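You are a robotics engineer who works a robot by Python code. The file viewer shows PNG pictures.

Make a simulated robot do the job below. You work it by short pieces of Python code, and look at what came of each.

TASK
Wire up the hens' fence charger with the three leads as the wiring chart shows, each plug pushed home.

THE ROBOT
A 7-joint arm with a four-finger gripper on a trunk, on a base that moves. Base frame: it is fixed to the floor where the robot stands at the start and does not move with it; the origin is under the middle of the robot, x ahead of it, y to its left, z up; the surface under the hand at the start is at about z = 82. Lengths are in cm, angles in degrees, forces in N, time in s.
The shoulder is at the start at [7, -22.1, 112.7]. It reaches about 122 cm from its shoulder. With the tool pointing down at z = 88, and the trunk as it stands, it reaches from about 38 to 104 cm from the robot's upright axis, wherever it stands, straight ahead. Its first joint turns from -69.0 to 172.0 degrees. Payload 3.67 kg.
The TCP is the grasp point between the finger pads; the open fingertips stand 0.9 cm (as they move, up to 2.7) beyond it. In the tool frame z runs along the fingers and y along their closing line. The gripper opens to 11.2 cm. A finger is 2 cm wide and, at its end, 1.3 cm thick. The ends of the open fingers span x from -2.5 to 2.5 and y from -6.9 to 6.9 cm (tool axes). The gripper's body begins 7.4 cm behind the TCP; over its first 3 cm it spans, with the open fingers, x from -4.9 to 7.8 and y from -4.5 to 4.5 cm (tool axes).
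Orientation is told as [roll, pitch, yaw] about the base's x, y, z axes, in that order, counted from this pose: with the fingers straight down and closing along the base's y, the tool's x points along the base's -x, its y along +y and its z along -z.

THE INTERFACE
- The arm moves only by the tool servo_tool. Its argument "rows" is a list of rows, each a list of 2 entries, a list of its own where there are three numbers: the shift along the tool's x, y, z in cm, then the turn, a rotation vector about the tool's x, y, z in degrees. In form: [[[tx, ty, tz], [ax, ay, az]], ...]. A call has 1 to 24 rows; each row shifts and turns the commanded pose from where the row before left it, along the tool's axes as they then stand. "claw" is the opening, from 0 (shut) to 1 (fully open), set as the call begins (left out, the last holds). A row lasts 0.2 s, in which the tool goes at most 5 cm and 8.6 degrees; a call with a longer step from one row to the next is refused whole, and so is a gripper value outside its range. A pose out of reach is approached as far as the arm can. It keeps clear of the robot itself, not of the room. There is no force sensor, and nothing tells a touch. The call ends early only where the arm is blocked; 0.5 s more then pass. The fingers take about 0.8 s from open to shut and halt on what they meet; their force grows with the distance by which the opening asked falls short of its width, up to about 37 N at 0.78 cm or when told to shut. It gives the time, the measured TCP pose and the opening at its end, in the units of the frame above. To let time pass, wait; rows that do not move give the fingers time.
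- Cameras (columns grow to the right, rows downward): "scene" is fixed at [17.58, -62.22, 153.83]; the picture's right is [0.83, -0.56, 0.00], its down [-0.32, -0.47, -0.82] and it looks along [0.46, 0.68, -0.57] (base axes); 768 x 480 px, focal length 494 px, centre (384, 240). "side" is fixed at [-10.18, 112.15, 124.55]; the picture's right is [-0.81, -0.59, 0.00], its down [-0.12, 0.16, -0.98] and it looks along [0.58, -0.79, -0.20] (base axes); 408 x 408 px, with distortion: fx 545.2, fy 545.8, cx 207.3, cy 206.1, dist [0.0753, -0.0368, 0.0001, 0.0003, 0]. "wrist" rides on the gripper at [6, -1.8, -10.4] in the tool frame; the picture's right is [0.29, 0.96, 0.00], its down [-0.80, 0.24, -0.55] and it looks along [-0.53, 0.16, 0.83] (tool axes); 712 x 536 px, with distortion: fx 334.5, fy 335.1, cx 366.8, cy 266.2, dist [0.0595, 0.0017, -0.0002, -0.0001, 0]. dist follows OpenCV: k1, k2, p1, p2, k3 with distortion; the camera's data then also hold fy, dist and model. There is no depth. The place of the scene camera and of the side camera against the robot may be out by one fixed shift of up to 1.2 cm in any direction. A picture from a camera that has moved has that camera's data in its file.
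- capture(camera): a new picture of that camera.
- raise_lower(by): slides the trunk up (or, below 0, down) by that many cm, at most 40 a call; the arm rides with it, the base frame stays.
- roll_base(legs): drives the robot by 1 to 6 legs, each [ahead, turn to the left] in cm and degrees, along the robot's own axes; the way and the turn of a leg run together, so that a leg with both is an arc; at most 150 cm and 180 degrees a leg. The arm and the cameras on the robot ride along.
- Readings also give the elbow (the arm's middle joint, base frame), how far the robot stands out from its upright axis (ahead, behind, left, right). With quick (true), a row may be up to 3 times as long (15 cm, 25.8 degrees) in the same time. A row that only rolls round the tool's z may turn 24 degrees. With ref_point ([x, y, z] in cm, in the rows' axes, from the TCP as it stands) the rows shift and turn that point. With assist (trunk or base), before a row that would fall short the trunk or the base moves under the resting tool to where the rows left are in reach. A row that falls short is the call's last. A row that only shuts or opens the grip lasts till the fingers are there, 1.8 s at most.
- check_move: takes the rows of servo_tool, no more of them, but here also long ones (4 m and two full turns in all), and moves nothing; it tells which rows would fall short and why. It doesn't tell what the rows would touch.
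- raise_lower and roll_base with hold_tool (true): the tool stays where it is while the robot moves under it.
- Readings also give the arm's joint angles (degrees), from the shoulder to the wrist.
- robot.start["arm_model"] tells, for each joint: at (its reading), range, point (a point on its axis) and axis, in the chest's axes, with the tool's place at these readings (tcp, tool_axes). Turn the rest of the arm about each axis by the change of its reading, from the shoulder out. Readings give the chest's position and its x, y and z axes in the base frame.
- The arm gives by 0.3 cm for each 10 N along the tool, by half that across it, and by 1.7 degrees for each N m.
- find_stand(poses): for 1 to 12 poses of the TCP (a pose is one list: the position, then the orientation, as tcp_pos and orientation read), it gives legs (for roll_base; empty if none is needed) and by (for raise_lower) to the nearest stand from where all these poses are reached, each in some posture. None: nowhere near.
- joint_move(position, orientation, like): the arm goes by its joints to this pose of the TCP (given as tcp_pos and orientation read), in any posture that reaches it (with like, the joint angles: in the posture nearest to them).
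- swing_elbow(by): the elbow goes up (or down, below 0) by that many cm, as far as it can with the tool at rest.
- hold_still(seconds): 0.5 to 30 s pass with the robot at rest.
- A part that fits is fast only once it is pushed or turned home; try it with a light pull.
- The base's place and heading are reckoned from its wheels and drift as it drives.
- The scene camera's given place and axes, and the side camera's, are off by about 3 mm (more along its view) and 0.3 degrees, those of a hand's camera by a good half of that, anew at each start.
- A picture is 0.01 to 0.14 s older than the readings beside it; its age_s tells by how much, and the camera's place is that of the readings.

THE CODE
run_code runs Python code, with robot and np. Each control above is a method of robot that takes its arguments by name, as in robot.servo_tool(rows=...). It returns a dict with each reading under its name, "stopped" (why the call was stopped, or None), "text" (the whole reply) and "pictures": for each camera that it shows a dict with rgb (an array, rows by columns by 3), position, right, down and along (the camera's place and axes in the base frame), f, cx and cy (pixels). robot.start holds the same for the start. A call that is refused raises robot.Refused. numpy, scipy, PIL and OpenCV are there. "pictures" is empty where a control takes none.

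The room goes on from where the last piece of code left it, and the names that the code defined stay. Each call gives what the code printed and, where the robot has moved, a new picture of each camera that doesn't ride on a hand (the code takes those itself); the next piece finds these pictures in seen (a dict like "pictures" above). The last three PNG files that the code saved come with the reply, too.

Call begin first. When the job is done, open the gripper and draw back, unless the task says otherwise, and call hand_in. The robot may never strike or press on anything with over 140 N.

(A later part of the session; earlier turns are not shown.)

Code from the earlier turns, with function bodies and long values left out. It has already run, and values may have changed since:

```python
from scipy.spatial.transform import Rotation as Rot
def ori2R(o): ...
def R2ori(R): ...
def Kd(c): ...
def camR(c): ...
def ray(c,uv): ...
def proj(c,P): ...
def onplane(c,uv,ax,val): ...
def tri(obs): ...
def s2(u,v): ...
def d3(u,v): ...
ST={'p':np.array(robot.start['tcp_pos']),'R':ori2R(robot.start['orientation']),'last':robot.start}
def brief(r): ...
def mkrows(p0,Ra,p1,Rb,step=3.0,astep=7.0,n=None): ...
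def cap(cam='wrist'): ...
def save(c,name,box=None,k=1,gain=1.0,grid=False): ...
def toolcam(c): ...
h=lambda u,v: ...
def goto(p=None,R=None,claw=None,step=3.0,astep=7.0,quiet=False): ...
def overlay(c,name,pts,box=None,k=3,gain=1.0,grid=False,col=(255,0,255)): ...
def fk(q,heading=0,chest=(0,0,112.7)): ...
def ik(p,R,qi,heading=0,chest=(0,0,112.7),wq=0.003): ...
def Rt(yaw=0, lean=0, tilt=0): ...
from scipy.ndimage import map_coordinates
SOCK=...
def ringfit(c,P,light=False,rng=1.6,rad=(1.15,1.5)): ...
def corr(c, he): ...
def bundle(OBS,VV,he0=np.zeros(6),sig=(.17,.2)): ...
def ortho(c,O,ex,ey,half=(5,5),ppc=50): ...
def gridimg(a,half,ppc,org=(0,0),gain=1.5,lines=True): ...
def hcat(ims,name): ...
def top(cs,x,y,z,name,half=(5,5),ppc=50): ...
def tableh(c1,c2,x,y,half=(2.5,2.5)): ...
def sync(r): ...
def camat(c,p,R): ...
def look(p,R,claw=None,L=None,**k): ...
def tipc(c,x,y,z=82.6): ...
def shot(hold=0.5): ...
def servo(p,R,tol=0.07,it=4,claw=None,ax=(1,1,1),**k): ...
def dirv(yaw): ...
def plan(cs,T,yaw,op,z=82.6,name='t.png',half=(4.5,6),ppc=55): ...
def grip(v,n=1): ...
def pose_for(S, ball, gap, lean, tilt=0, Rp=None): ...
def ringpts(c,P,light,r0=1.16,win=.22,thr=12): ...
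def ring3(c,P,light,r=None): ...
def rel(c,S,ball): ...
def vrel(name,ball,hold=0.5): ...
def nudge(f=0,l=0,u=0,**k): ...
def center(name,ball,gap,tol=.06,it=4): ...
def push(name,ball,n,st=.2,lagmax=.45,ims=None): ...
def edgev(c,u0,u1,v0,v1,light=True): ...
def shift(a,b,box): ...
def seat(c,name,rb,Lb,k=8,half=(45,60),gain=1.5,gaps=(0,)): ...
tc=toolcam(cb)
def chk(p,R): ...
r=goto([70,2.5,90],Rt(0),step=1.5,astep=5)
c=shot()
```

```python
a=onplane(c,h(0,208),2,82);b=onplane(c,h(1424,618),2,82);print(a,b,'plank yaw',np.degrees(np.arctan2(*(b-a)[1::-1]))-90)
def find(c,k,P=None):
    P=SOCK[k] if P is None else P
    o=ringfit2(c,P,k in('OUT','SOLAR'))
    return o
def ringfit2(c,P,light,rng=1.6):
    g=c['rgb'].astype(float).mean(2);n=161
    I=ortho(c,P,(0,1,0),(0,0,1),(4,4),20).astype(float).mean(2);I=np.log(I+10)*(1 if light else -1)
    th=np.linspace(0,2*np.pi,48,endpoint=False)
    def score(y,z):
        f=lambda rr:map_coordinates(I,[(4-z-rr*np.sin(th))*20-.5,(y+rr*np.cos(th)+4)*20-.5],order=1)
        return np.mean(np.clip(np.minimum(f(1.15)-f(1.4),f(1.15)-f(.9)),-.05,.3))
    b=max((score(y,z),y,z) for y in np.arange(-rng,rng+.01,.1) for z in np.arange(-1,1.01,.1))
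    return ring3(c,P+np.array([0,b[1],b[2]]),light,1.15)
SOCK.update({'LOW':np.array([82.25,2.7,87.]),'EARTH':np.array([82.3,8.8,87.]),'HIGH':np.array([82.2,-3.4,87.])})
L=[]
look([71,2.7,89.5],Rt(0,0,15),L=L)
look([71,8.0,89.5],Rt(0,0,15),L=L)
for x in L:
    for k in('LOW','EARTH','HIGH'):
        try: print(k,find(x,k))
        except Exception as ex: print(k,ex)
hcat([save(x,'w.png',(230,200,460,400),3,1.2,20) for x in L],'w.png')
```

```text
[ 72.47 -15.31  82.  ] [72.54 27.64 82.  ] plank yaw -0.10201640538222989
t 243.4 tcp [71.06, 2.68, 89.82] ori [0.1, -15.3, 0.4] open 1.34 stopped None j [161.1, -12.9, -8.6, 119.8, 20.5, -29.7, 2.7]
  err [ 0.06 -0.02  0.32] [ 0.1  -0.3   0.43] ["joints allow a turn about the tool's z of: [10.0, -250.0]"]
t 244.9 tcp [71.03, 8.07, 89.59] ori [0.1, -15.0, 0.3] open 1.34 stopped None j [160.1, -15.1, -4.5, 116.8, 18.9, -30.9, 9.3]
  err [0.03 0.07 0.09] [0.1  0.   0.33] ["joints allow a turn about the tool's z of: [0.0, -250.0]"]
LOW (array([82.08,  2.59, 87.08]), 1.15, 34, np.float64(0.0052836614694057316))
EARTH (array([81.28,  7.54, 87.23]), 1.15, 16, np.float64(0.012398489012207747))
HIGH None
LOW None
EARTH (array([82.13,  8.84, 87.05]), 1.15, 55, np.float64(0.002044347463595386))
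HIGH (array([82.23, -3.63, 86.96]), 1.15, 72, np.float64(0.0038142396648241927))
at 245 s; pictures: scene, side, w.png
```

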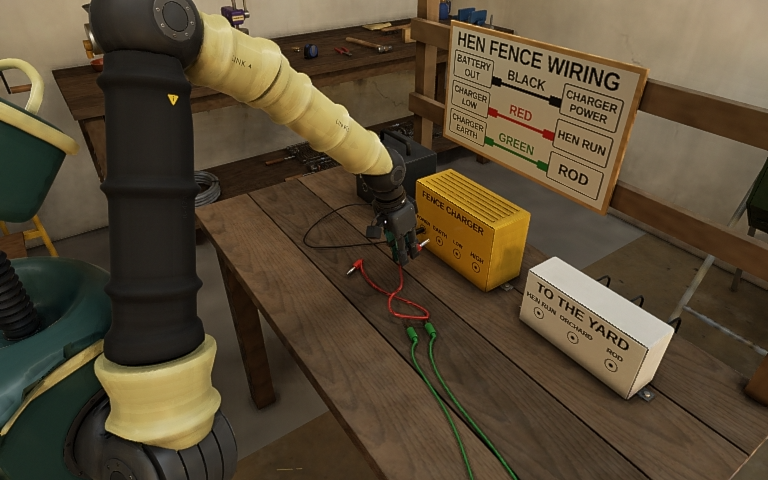

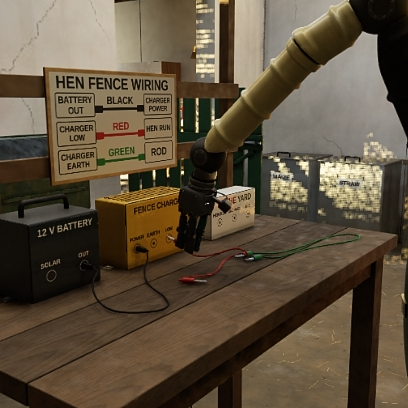

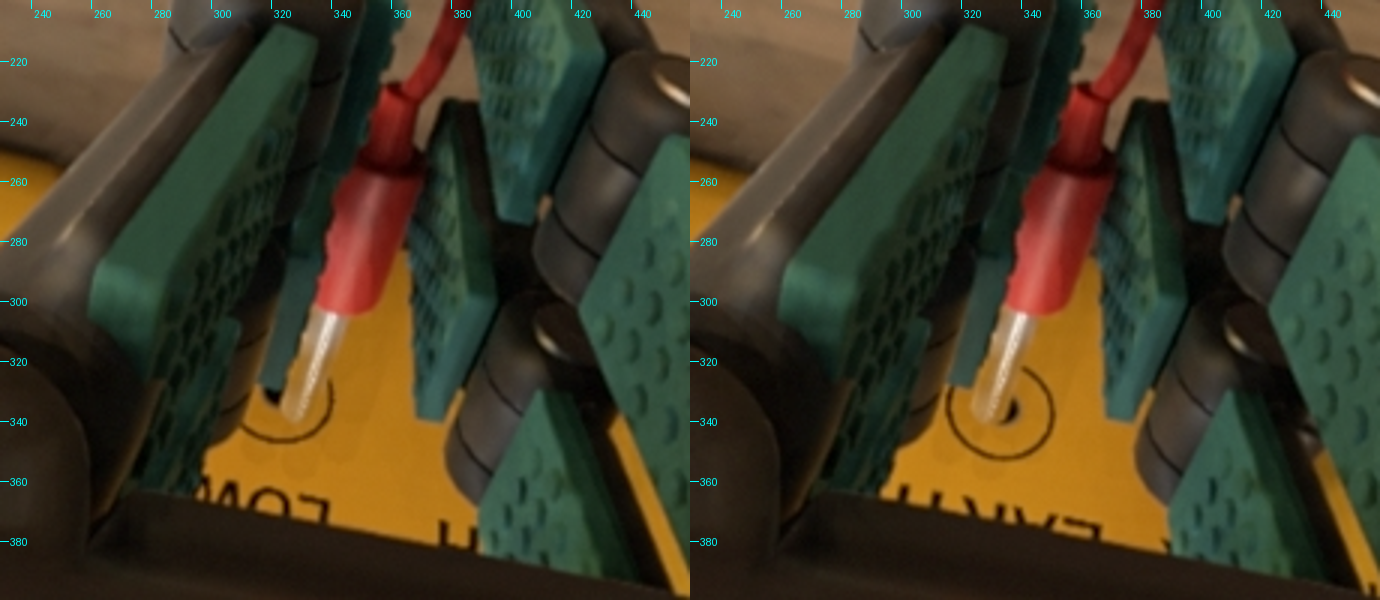

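```python
PY=-0.1
SOCK.update({'LOW':np.array([82.15,2.6,87.03]),'EARTH':np.array([82.15,8.84,87.03]),'HIGH':np.array([82.2,-3.63,87.]),'POWER':np.array([82.2,15.05,87.]),'OUT':np.array([82.2,32.25,87.])})
tipT=onplane(tc,(328.8,334.5),2,2.09);print(tipT)
pp,R=pose_for(SOCK['LOW'],tipT,2.5,0)
r=goto(pp,R,step=1.5,astep=5)
pp,R=pose_for(SOCK['LOW'],tipT,1.1,0)
c=servo(pp,R,step=1,it=2)
c,e=vrel('LOW',tipT)
overlay(c,'w.png',[c['S'],c['tp']+c['tR']@tipT]+[c['tp']+c['tR']@(tipT+np.array([x,0,0])) for x in(1,2,3,4,5,6)],(285,220,395,380),7,1.2,20,col=(0,255,255))
```

```text
[-6.69 -0.19  2.09]
t 246.7 tcp [72.75, 2.91, 89.41] ori [0.0, -0.1, 0.1] open 1.34 stopped None j [155.3, -7.9, -9.2, 109.8, 14.9, -47.4, 6.6]
  err [-0.21  0.11  0.29] [ 0.  -0.1  0.2] ["joints allow a turn about the tool's z of: [30.0, -240.0]"]
servo: at [74.39  2.84 89.08] err [ 0.03  0.04 -0.04] [ 0.01 -0.13  0.23] open 1.34 j [153.9, -7.4, -9.6, 108.0, 14.6, -47.8, 6.6]
  rel [-1.05  0.01 -0.04] S [82.13  2.65 87.04] 50 0.002 tcp-cmd [0.05 0.05 0.06] open 1.34
at 249 s; pictures: scene, side, w.png
```

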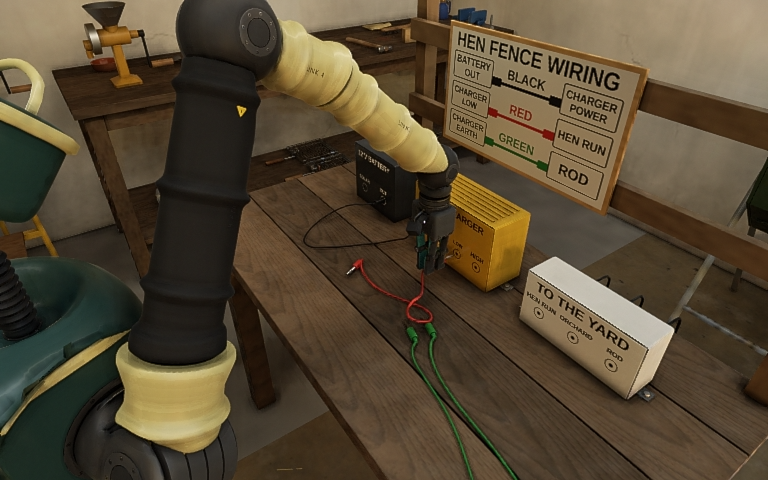

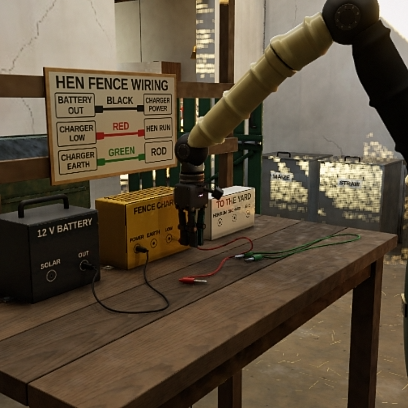

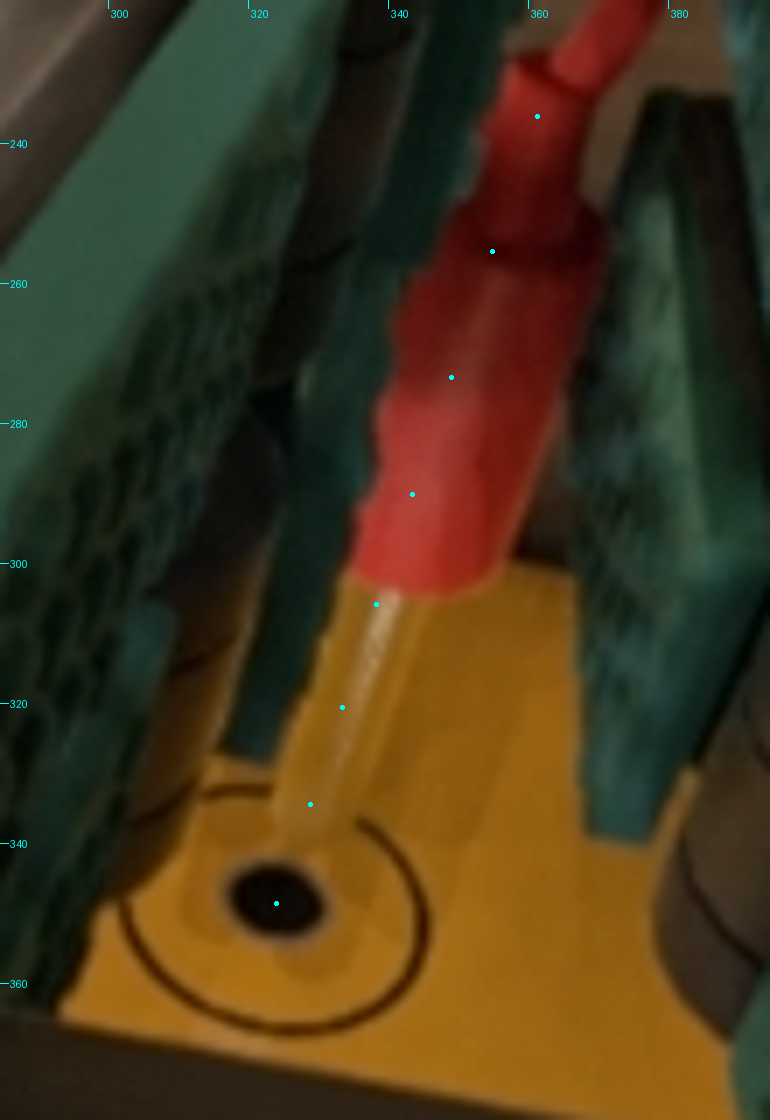

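```python
tipT=onplane(tc,(329.2,334.6),2,2.09)
c,e=center('LOW',tipT,0.6)
def push_to(name,ball,xmax,st=.25,lagmax=.6):
    out=[];c=shot(0)
    while c['tp'][0]<xmax-.08 and len(out)<20:
        r=nudge(min(st,xmax-c['tp'][0]),step=.5)
        c=shot(0);out.append(c);o=ring3(c,SOCK[name],False,1.15)
        lag=ST['p'][0]-c['tp'][0]
        print('tcp',c['tp'],'cmd-tcp',ST['p']-c['tp'],ST['last']['orientation'],'rel',None if o is None else (rel(c,o[0],ball),o[2]))
        if r['bad'] or lag>lagmax: print('lag stop');break
    return out
if np.abs(e[1:]).max()<.1:
    cs=push_to('LOW',tipT,82.13-5.2)
    hcat([save(x,'w.png',(295,210,385,370),4,1.4,20) for x in (cs[1],cs[3],cs[-2],cs[-1])],'w.png')
```

```text
rel [-1.04  0.03 -0.04] S [82.13  2.65 87.04] 50 0.002 tcp-cmd [0.05 0.05 0.05] open 1.34
  rel [-0.63  0.    0.12] S [82.1   2.64 87.03] 44 0.003 tcp-cmd [-0.01  0.04  0.17] open 1.34
  rel [-0.57  0.14 -0.07] S [82.1   2.62 87.04] 46 0.003 tcp-cmd [0.03 0.16 0.09] open 1.34
  rel [-0.61 -0.11  0.03] S [82.14  2.51 87.09] 46 0.003 tcp-cmd [ 0.05 -0.09  0.18] open 1.34
at 253 s; pictures: scene, side
```

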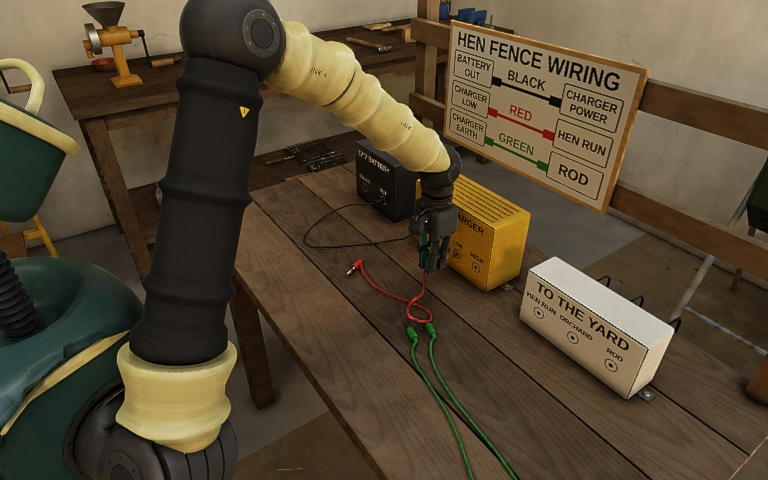

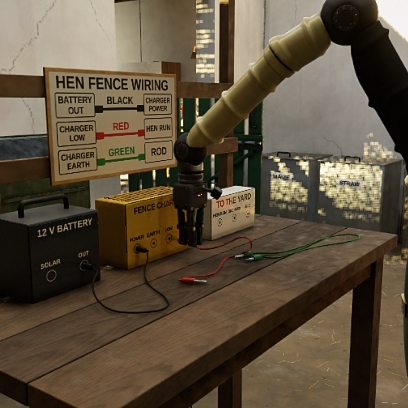

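```python
nudge(0.1,0.04,-0.01)
cs=push_to('LOW',tipT,82.12-5.2)
hcat([save(x,'w.png',(295,210,385,370),4,1.4,20) for x in (cs[1],cs[3],cs[-2],cs[-1])],'w.png')
```

```text
tcp [75.1   2.8  89.23] cmd-tcp [ 0.03 -0.11 -0.23] [0.0, -0.1, 0.1] rel (array([-0.28, -0.01,  0.06]), 41)
tcp [75.29  2.75 89.07] cmd-tcp [ 0.09 -0.06 -0.07] [0.0, -0.1, 0.1] rel (array([-0.1 , -0.  ,  0.02]), 41)
tcp [75.6   2.8  89.09] cmd-tcp [ 0.03 -0.11 -0.09] [0.0, 0.0, -0.1] rel (array([ 0.14, -0.01,  0.05]), 40)
tcp [75.91  2.72 89.08] cmd-tcp [-0.03 -0.03 -0.08] [0.0, 0.1, -0.1] rel (array([ 0.47, -0.01,  0.03]), 42)
tcp [76.14  2.7  88.96] cmd-tcp [-0.01 -0.02  0.04] [0.0, 0.0, 0.0] rel (array([ 0.71, -0.03,  0.01]), 42)
tcp [76.45  2.76 89.07] cmd-tcp [-0.07 -0.08 -0.07] [0.1, 0.0, 0.2] rel (array([ 0.99, -0.03,  0.01]), 40)
tcp [76.72  2.68 89.06] cmd-tcp [-0.09 -0.   -0.06] [0.1, 0.1, 0.0] rel (array([ 1.17, -0.04,  0.05]), 40)
tcp [76.94  2.76 89.08] cmd-tcp [-0.11 -0.08 -0.08] [0.0, 0.2, -0.1] rel (array([ 1.41, -0.03, -0.  ]), 35)
at 259 s; pictures: scene, side, w.png
```

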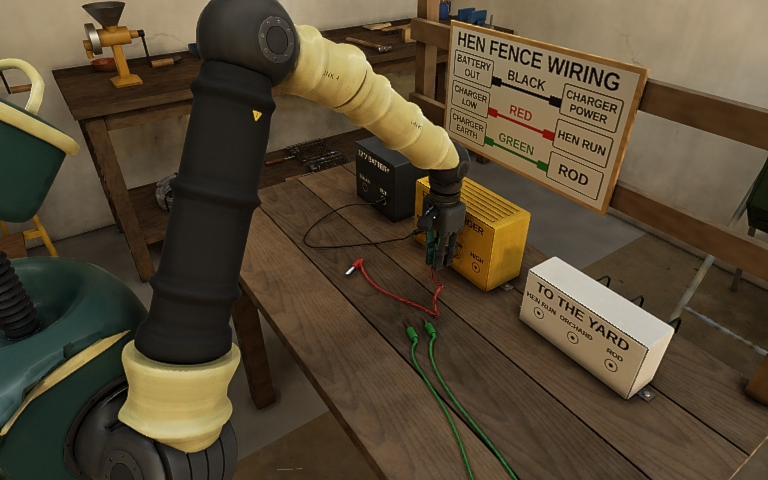

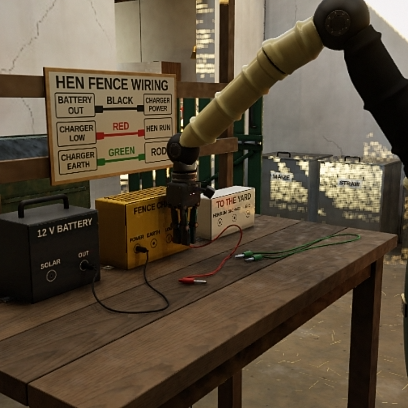

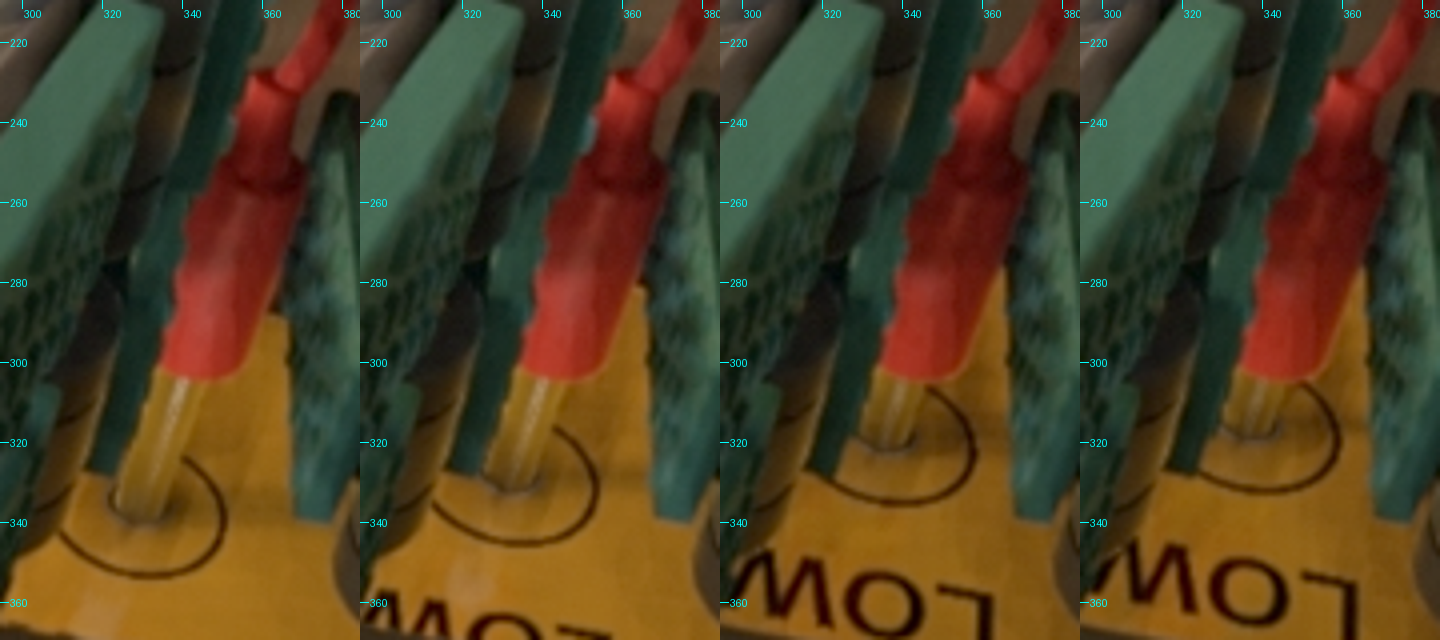

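```python
def pivot(ptool,deg,n=6):
    P=ST['p']+ST['R']@np.array(ptool)
    Q=Rot.from_rotvec(-np.radians(deg)*dirv(PY+90)).as_matrix()
    R1=Q@ST['R'];p1=P-R1@np.array(ptool)
    rows=[];pc,Rc=ST['p'],ST['R']
    for i in range(1,n+1):
        Ri=Rot.from_rotvec(-np.radians(deg*i/n)*dirv(PY+90)).as_matrix()@ST['R'];pi=P-Ri@np.array(ptool)
        rows+=mkrows(pc,Rc,pi,Ri,n=1);pc,Rc=pi,Ri
    r=robot.servo_tool(rows=rows);ST['last']=r
    if r['stopped'] or 'short' in r['text']: print(r['text']);sync(r)
    else: ST['p'],ST['R']=p1,R1
    brief(r);return r
r=grip(0.118);brief(r);c1=shot()
r=pivot([-1.95,0,2.09],12);c2=shot()
r=grip(0.0);brief(r);c3=shot()
hcat([save(x,'w.png',(295,210,385,370),5,1.4,20) for x in (c1,c2,c3)],'w.png')
print(c3['tp']-ST['p'])
```

```text
t 260.0 tcp [77.02, 2.74, 89.1] ori [-0.1, 0.1, 0.1] open 1.42 stopped None j [151.6, -6.5, -10.4, 104.2, 14.0, -49.6, 6.6]
t 262.1 tcp [76.76, 2.77, 88.81] ori [0.2, -11.9, -0.4] open 1.34 stopped None j [155.1, -9.0, -9.7, 111.4, 15.3, -34.4, 6.6]
t 263.2 tcp [76.76, 2.74, 88.79] ori [0.3, -11.9, -0.4] open 1.41 stopped None j [155.0, -9.0, -9.7, 111.3, 15.3, -34.4, 6.5]
[0.28 0.03 0.18]
at 264 s; pictures: scene, side, w.png
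```

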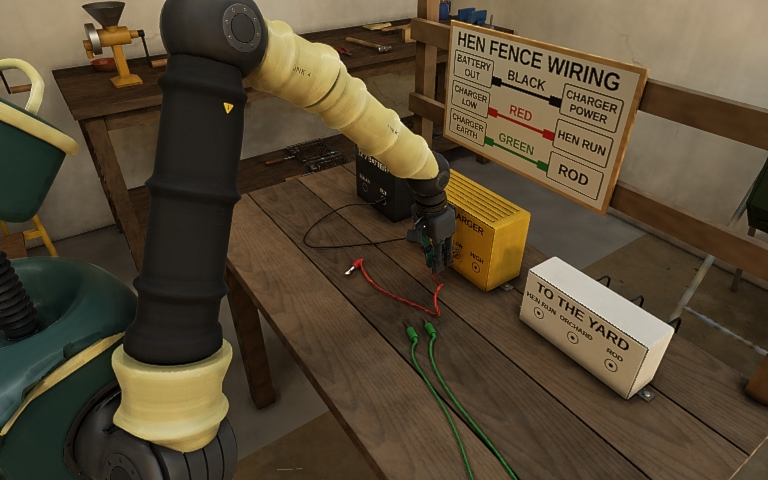

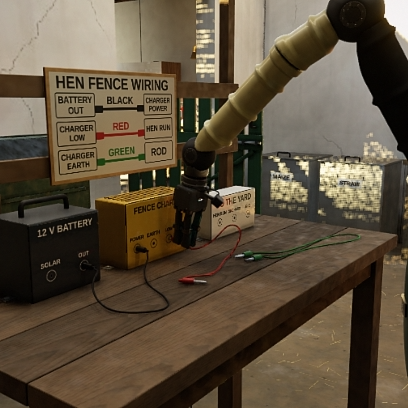

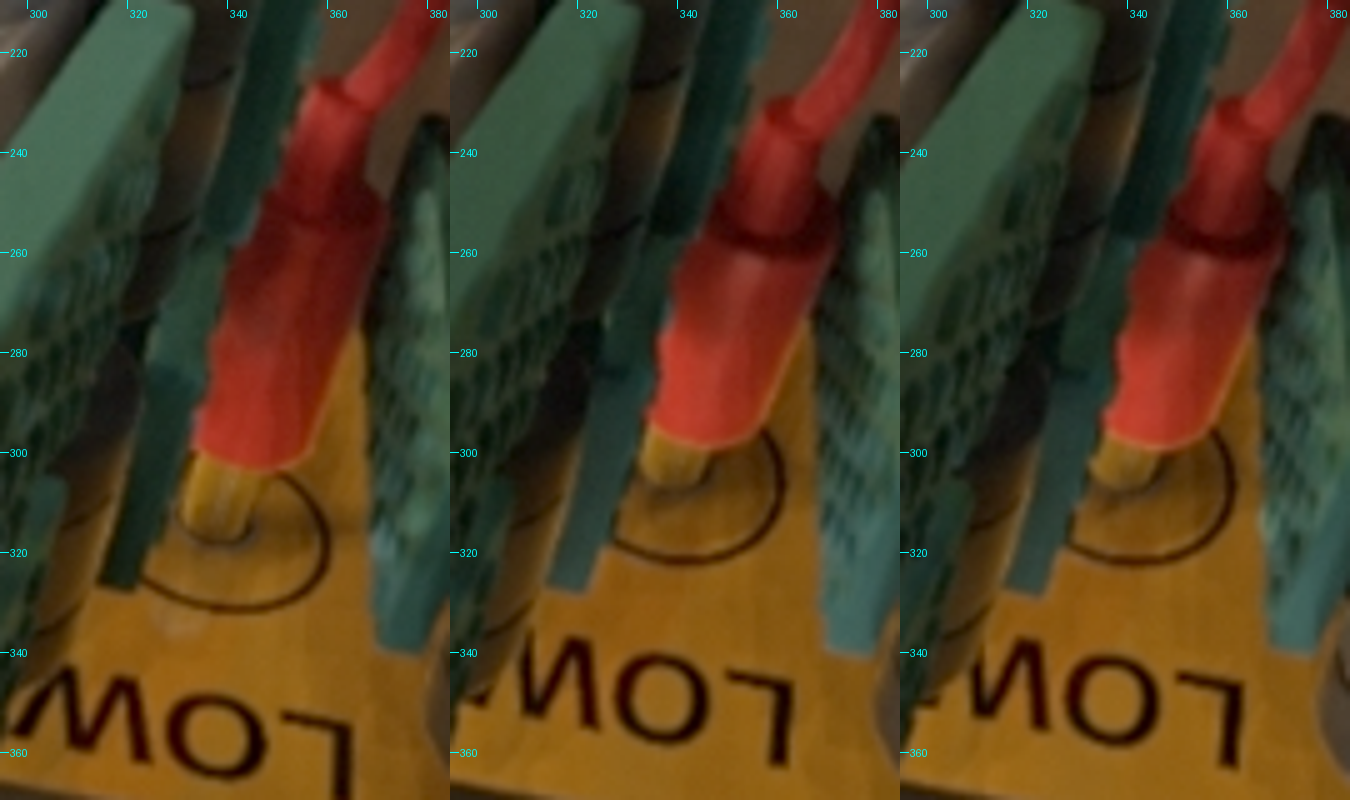

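```python
def home(name,box,n=14,st=.2,lagmax=.62,xlim=None):
    out=[shot(0)];pos=np.zeros(2)
    for i in range(n):
        lag=ST['p'][0]-out[-1]['tp'][0]
        r=nudge(st if lag<.35 else .12,step=.5)
        c=shot(0.5);s_,q=shift(out[-1],c,box);out.append(c)
        lag=ST['p'][0]-c['tp'][0]
        print('tcp',c['tp'],'cmd-tcp',ST['p']-c['tp'],ST['last']['orientation'],'img',s_,q)
        if r['bad'] or lag>lagmax or (xlim and c['tp'][0]>xlim): break
    return out
cs=home('LOW',(325,325,362,355),xlim=78.2)
hcat([save(x,'w.png',(295,210,385,370),4,1.4,20) for x in (cs[3],cs[-4],cs[-2],cs[-1])],'w.png')
```

```text
tcp [76.73  2.72 88.74] cmd-tcp [-0.09 -0.04 -0.19] [0.3, -11.8, -0.4] img [ 0.08 -0.19] 1.0
tcp [76.76  2.74 88.69] cmd-tcp [ 0.08 -0.06 -0.15] [0.2, -11.8, -0.4] img [ 0.35 -1.37] 0.98
tcp [76.83  2.68 88.77] cmd-tcp [ 0.21  0.01 -0.22] [0.2, -11.7, -0.2] img [ 0.56 -0.96] 0.97
tcp [77.09  2.73 88.71] cmd-tcp [ 0.14 -0.05 -0.16] [0.1, -11.7, -0.3] img [ 0.91 -2.65] 0.98
tcp [77.37  2.77 88.65] cmd-tcp [ 0.07 -0.09 -0.1 ] [0.1, -11.7, -0.3] img [ 1.33 -3.32] 0.96
tcp [77.54  2.77 88.61] cmd-tcp [ 0.09 -0.09 -0.06] [0.1, -11.7, -0.3] img [ 0.71 -1.92] 0.98
tcp [77.64  2.8  88.73] cmd-tcp [ 0.2  -0.12 -0.19] [0.2, -11.4, -0.4] img [ 0.69 -1.89] 0.99
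tcp [77.84  2.77 88.67] cmd-tcp [ 0.2  -0.08 -0.13] [0.1, -11.4, -0.3] img [ 1.02 -2.12] 0.99
tcp [77.98  2.76 88.7 ] cmd-tcp [ 0.26 -0.08 -0.15] [0.1, -11.3, -0.3] img [ 0.24 -0.64] 0.98
tcp [77.93  2.75 88.74] cmd-tcp [ 0.51 -0.07 -0.19] [0.2, -11.1, -0.2] img [-0.03  0.14] 1.0
tcp [77.96  2.8  88.72] cmd-tcp [ 0.6  -0.12 -0.18] [0.0, -10.8, -0.1] img [ 0.08 -0.06] 1.0
tcp [77.95  2.77 88.75] cmd-tcp [ 0.73 -0.09 -0.21] [0.1, -10.8, 0.0] img [ 0.11 -0.01] 1.0
at 276 s; pictures: scene, side, w.png
```

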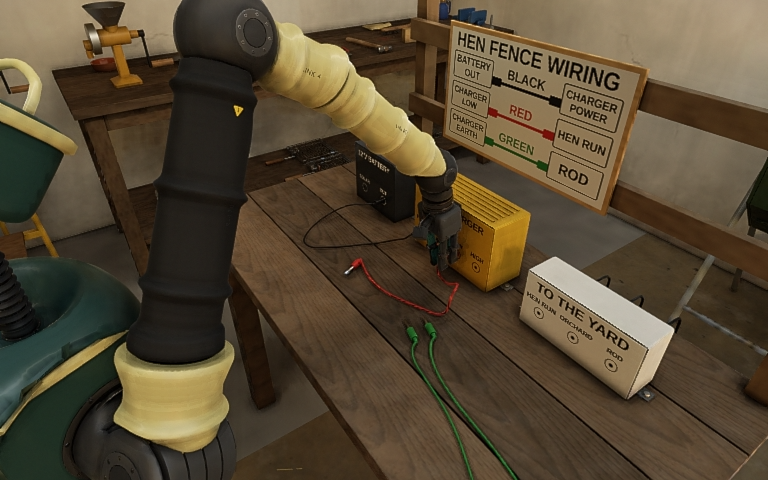

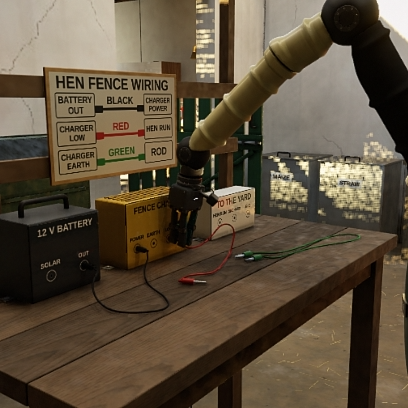

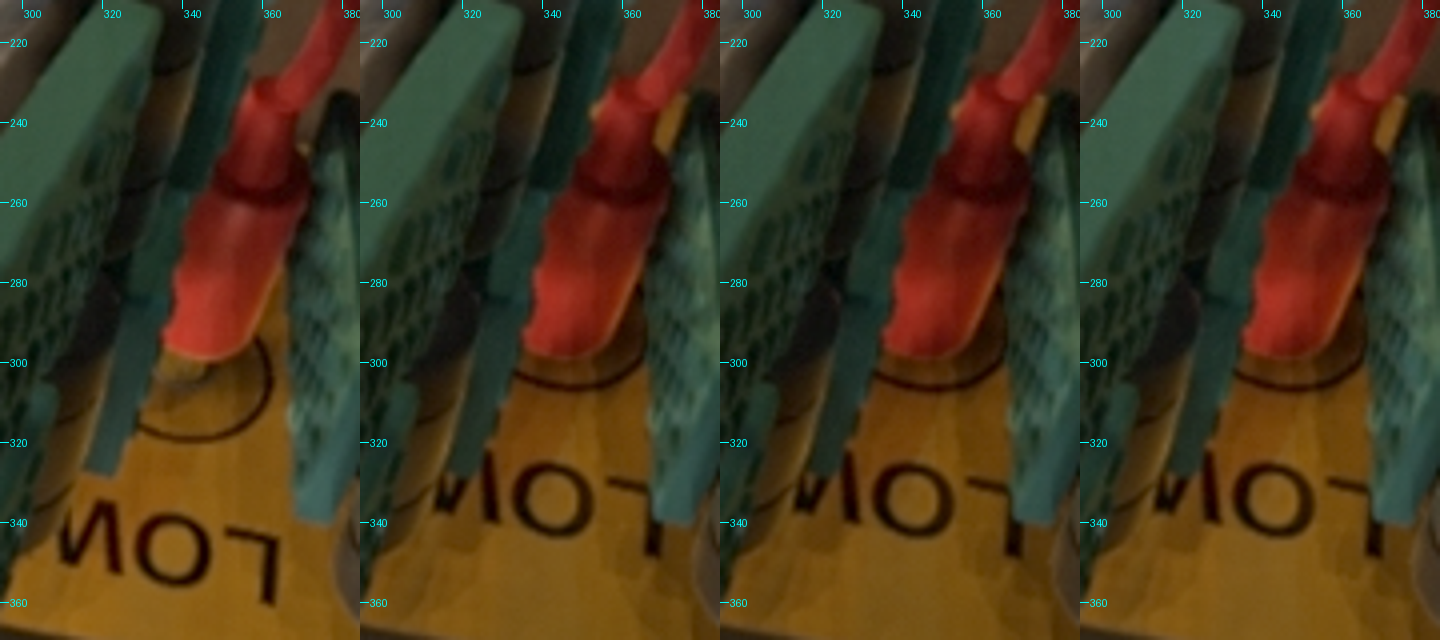

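```python
def pulltest(box):
    ref=shot(0);lag=ST['p'][0]-ref['tp'][0]
    for f in (-lag,-.22,.22+lag-.12,-(lag-.25)):
        nudge(f);c=shot(0.5);print(round(f,2),shift(ref,c,box),ST['p']-c['tp'])
def release(op=.27):
    r=grip(op);ca=shot()
    zt=ST['R'][:,2]
    goto(ST['p']-1.2*zt-0.5*dirv(PY),step=.6,quiet=True)
    goto(ST['p']-1.0*zt-1.2*dirv(PY),step=.8,quiet=True)
    return ca,shot()
pulltest((328,320,362,348))
ca,c0=release()
hcat([seat(x,'LOW',.7,2.7) for x in (ca,c0)],'w.png')
```

```text
-0.73 (array([-0.17,  0.62]), 0.98) [ 0.04 -0.13 -0.12]
-0.22 (array([-0.23,  1.08]), 0.99) [-0.15 -0.06 -0.09]
0.83 (array([-0.08,  0.48]), 0.98) [ 0.67 -0.04 -0.22]
-0.48 (array([-0.17,  0.82]), 0.99) [ 0.16 -0.11 -0.18]
LOW (array([82.09,  2.61, 86.94]), 1.15, 52, np.float64(0.0025424450233094698))
LOW (array([82.19,  2.58, 87.01]), 1.15, 50, np.float64(0.0024123693871593854))
at 284 s; pictures: scene, side, tmp.png, w.png
```

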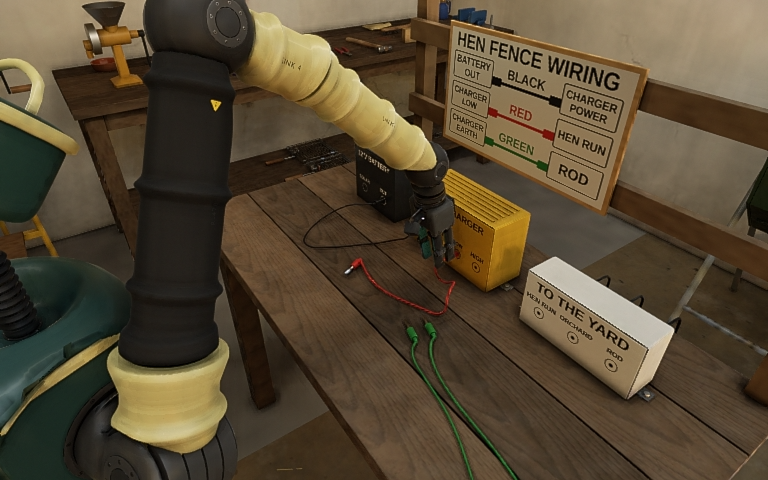

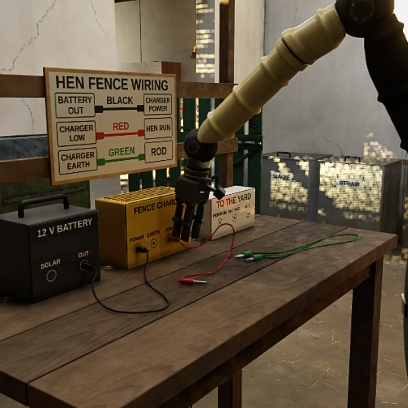

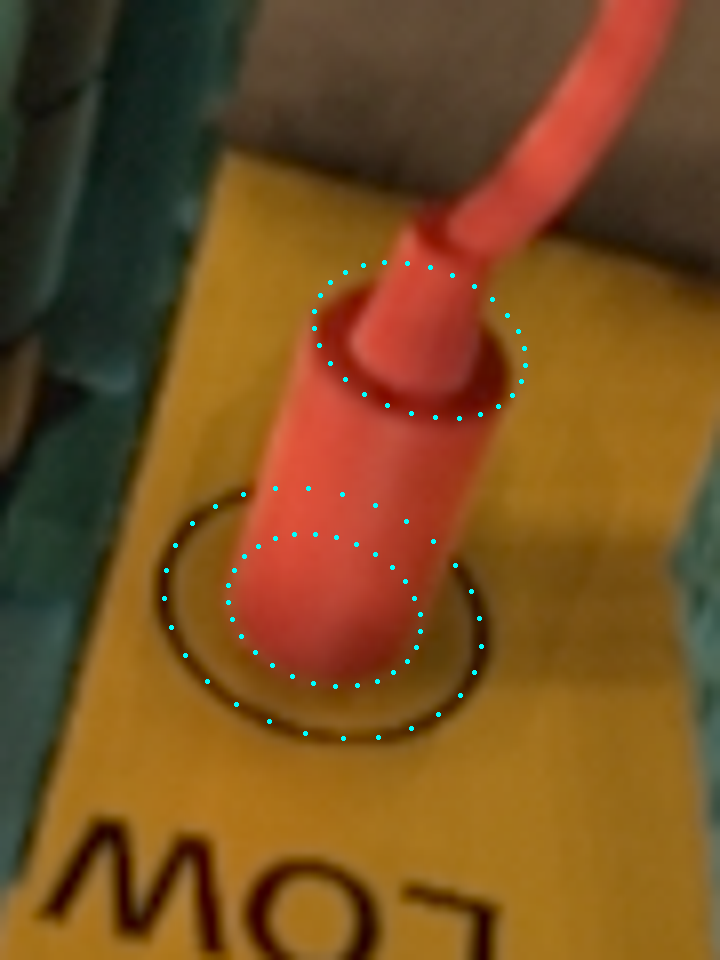

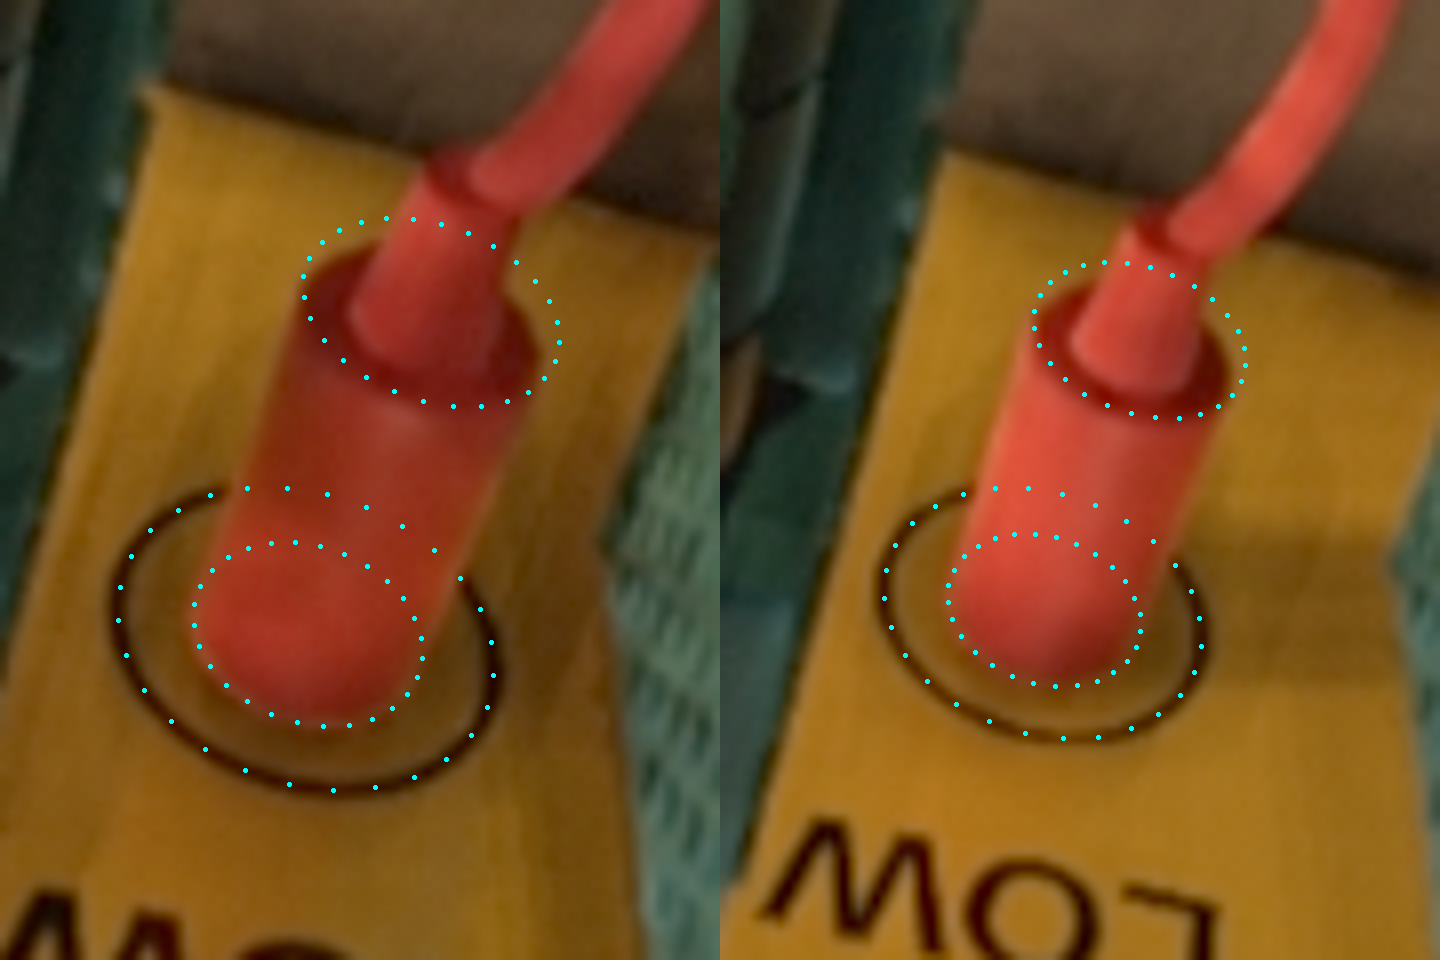

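```python
r=goto(ST['p']+[-1.5,0,9],step=1.5)
r=goto([66,14,99],Rt(40),claw=.9)
ca=look([64,17,94],Rt(90))
save(ca,'w.png',k=2,gain=1.2)
top([ca],63,16,82.7,'t.png',half=(9,9),ppc=45)
```

```text
t 285.8 tcp [74.74, 2.63, 99.88] ori [0.3, -12.1, -0.1] open 3.02 stopped None j [164.1, -10.3, -10.3, 109.0, 13.4, -45.6, 7.7]
  err [ 0.31 -0.05  0.18] [ 0.19 -0.24  0.35] ["joints allow a turn about the tool's z of: [20.0, -240.0]"]
t 287.7 tcp [65.95, 13.85, 99.01] ori [-0.3, -0.1, 40.3] open 10.08 stopped None j [164.4, -6.8, 6.3, 107.2, 5.3, -56.5, -13.3]
  err [-0.05 -0.15  0.01] [-0.16 -0.27  0.3 ] ["joints allow a turn about the tool's z of: [30.0, -210.0]"]
t 289.7 tcp [64.05, 16.96, 94.06] ori [-0.4, -0.2, 90.3] open 10.08 stopped None j [159.4, 2.1, 17.8, 109.8, -10.4, -51.2, -45.8]
  err [ 0.05 -0.04  0.06] [ 0.2 -0.4  0.3] ["joints allow a turn about the tool's z of: [70.0, -170.0]"]
at 290 s; pictures: scene, side, w.png, t.png
```

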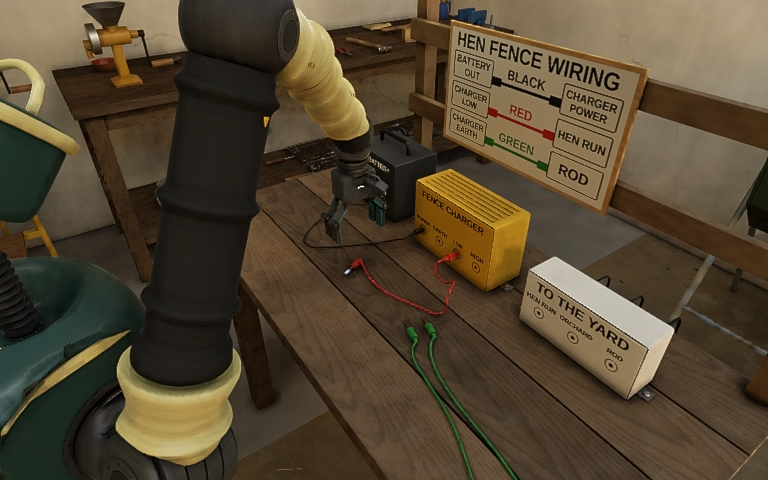

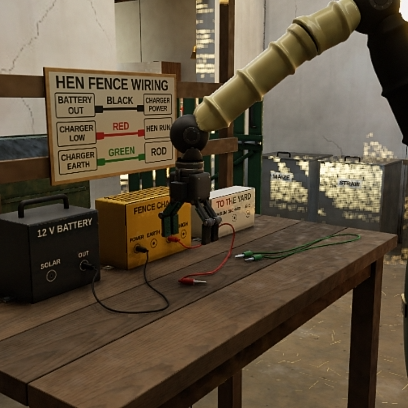

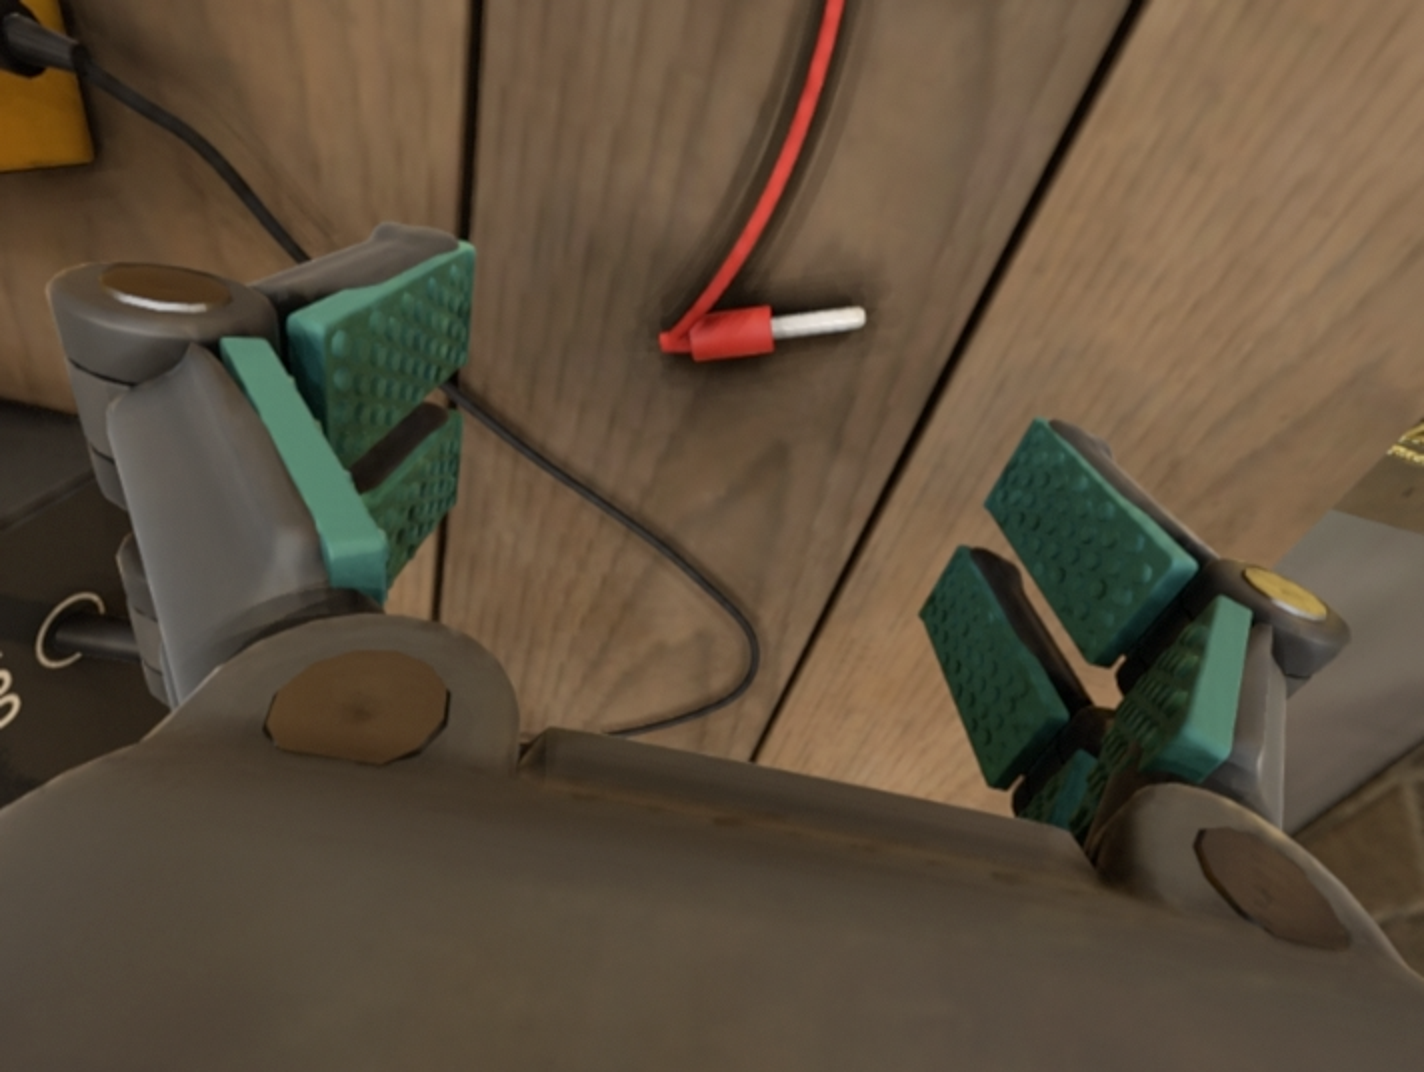

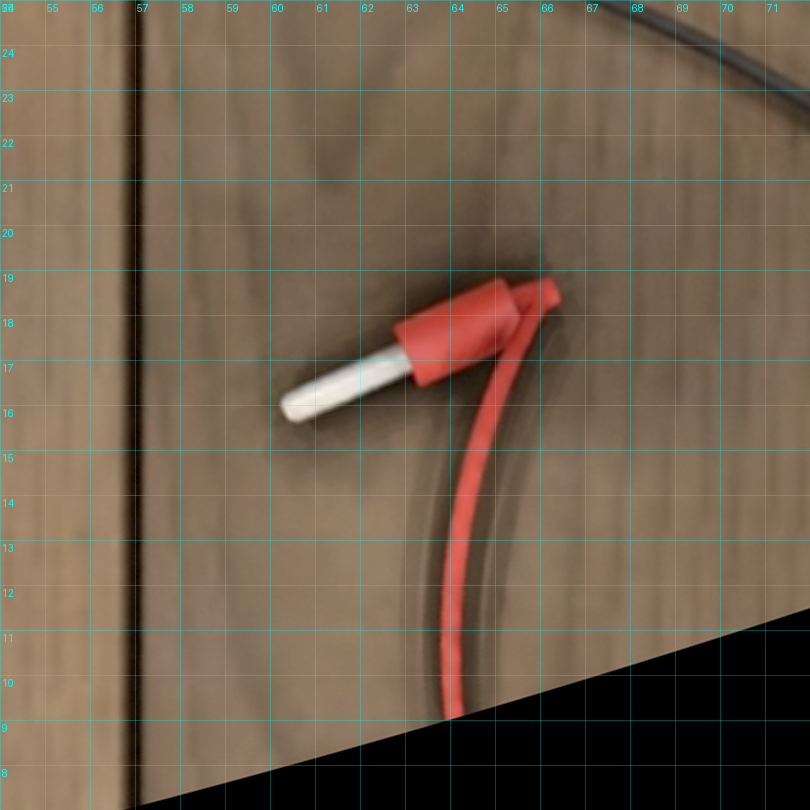

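```python
yaw=24.4;d=dirv(yaw);rt=dirv(yaw-90)
T=np.array([63.05,17.1,84.82])-3.0*d
c=servo(T+[0,0,2.5],Rt(yaw),claw=.2,it=2)
plan([ca,c],T,yaw,2.2,z=82.7,half=(5,7.5))
```

```text
servo: at [60.28 15.84 87.37] err [-0.04 -0.02  0.05] [-0.19  0.1  -0.14] open 2.25 j [160.6, -10.8, 9.9, 117.4, 9.9, -42.1, 3.3]
at 294 s; pictures: scene, side, t.png
```

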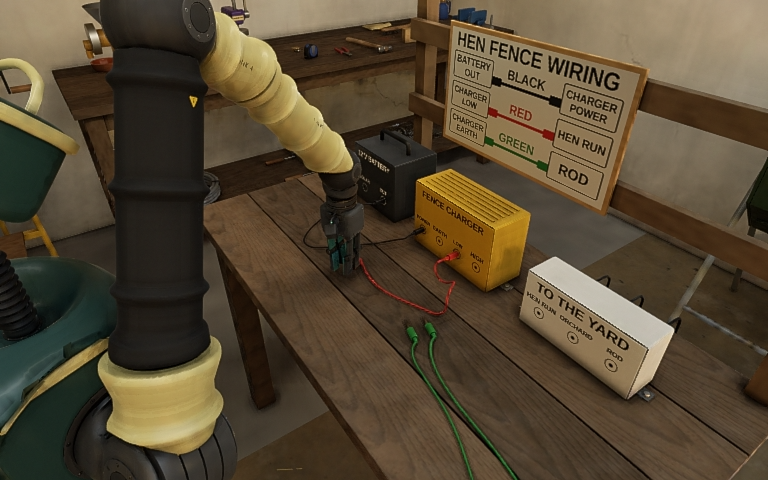

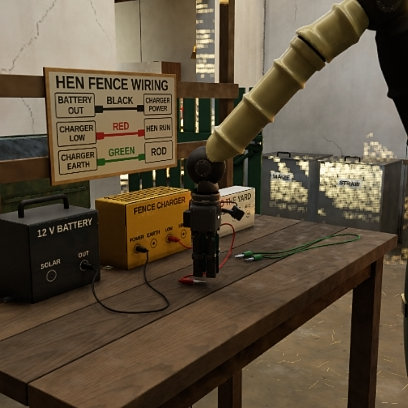

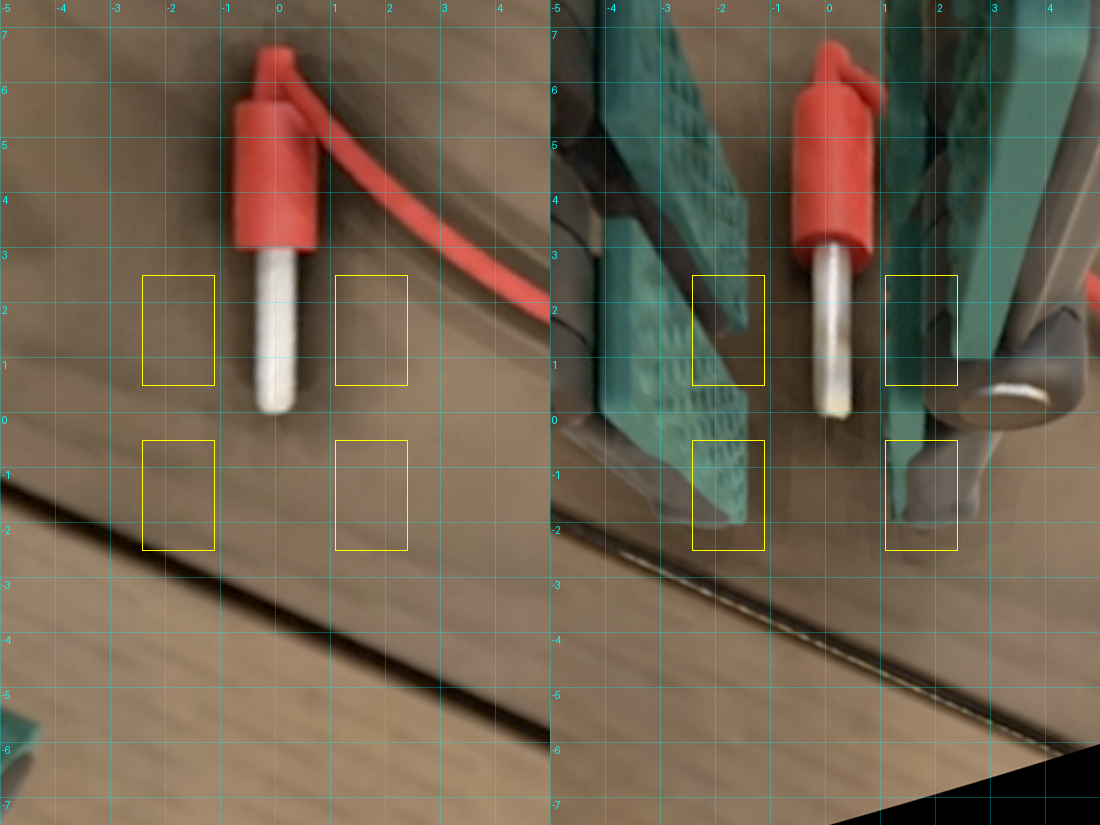

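```python
c=servo(T+0.07*rt,Rt(yaw),step=1,it=2)
r=grip(0.09);r=grip(0.0);brief(r)
r=goto(ST['p']+[0,0,2.5],step=1,quiet=True)
def byrear(rear,yaw,z): return np.array([rear[0],rear[1],z])-6.6*dirv(yaw)
for rear,yw in (((64.5,18),-10),((62,17.5),-45),((59.5,17),-80)):
    r=goto(byrear(rear,yw,87.3),Rt(yw),step=1.2,astep=5)
    if r['bad']: break
c=shot()
save(c,'w.png',k=2,gain=1.2)
```

```text
servo: at [60.27 15.95 84.97] err [-0.08  0.15  0.15] [ 0.05 -0.05 -0.25] open 2.25 j [158.5, -11.0, 10.0, 118.1, 10.1, -39.1, 3.3]
t 297.7 tcp [60.27, 15.9, 84.93] ori [0.1, -0.1, 24.2] open 0.63 stopped None j [158.4, -10.9, 10.0, 118.1, 10.1, -39.1, 3.3]
t 300.7 tcp [58.11, 19.09, 87.59] ori [-0.1, 0.0, -9.5] open 0.63 stopped None j [160.7, -10.0, 15.0, 116.9, 6.0, -42.1, 44.5]
  err [ 0.11 -0.06  0.29] [-0.1   0.02  0.5 ] ["joints allow a turn about the tool's z of: [20.0, -280.0]"]
t 302.7 tcp [57.48, 22.03, 87.36] ori [0.0, 0.0, -44.9] open 0.63 stopped None j [159.6, -10.3, 18.0, 115.0, 4.3, -42.5, 84.3]
  err [ 0.15 -0.14  0.06] [0.  0.  0.1] ["joints allow a turn about the tool's z of: [20.0, -320.0]"]
t 304.6 tcp [58.42, 23.57, 87.42] ori [0.1, 0.1, -79.5] open 0.63 stopped None j [158.1, -10.2, 18.5, 112.6, 3.1, -43.3, 120.3]
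  err [0.07 0.07 0.12] [ 0.12 -0.08  0.5 ] ["joints allow a turn about the tool's z of: [20.0, -350.0]"]
at 305 s; pictures: scene, side, w.png
```

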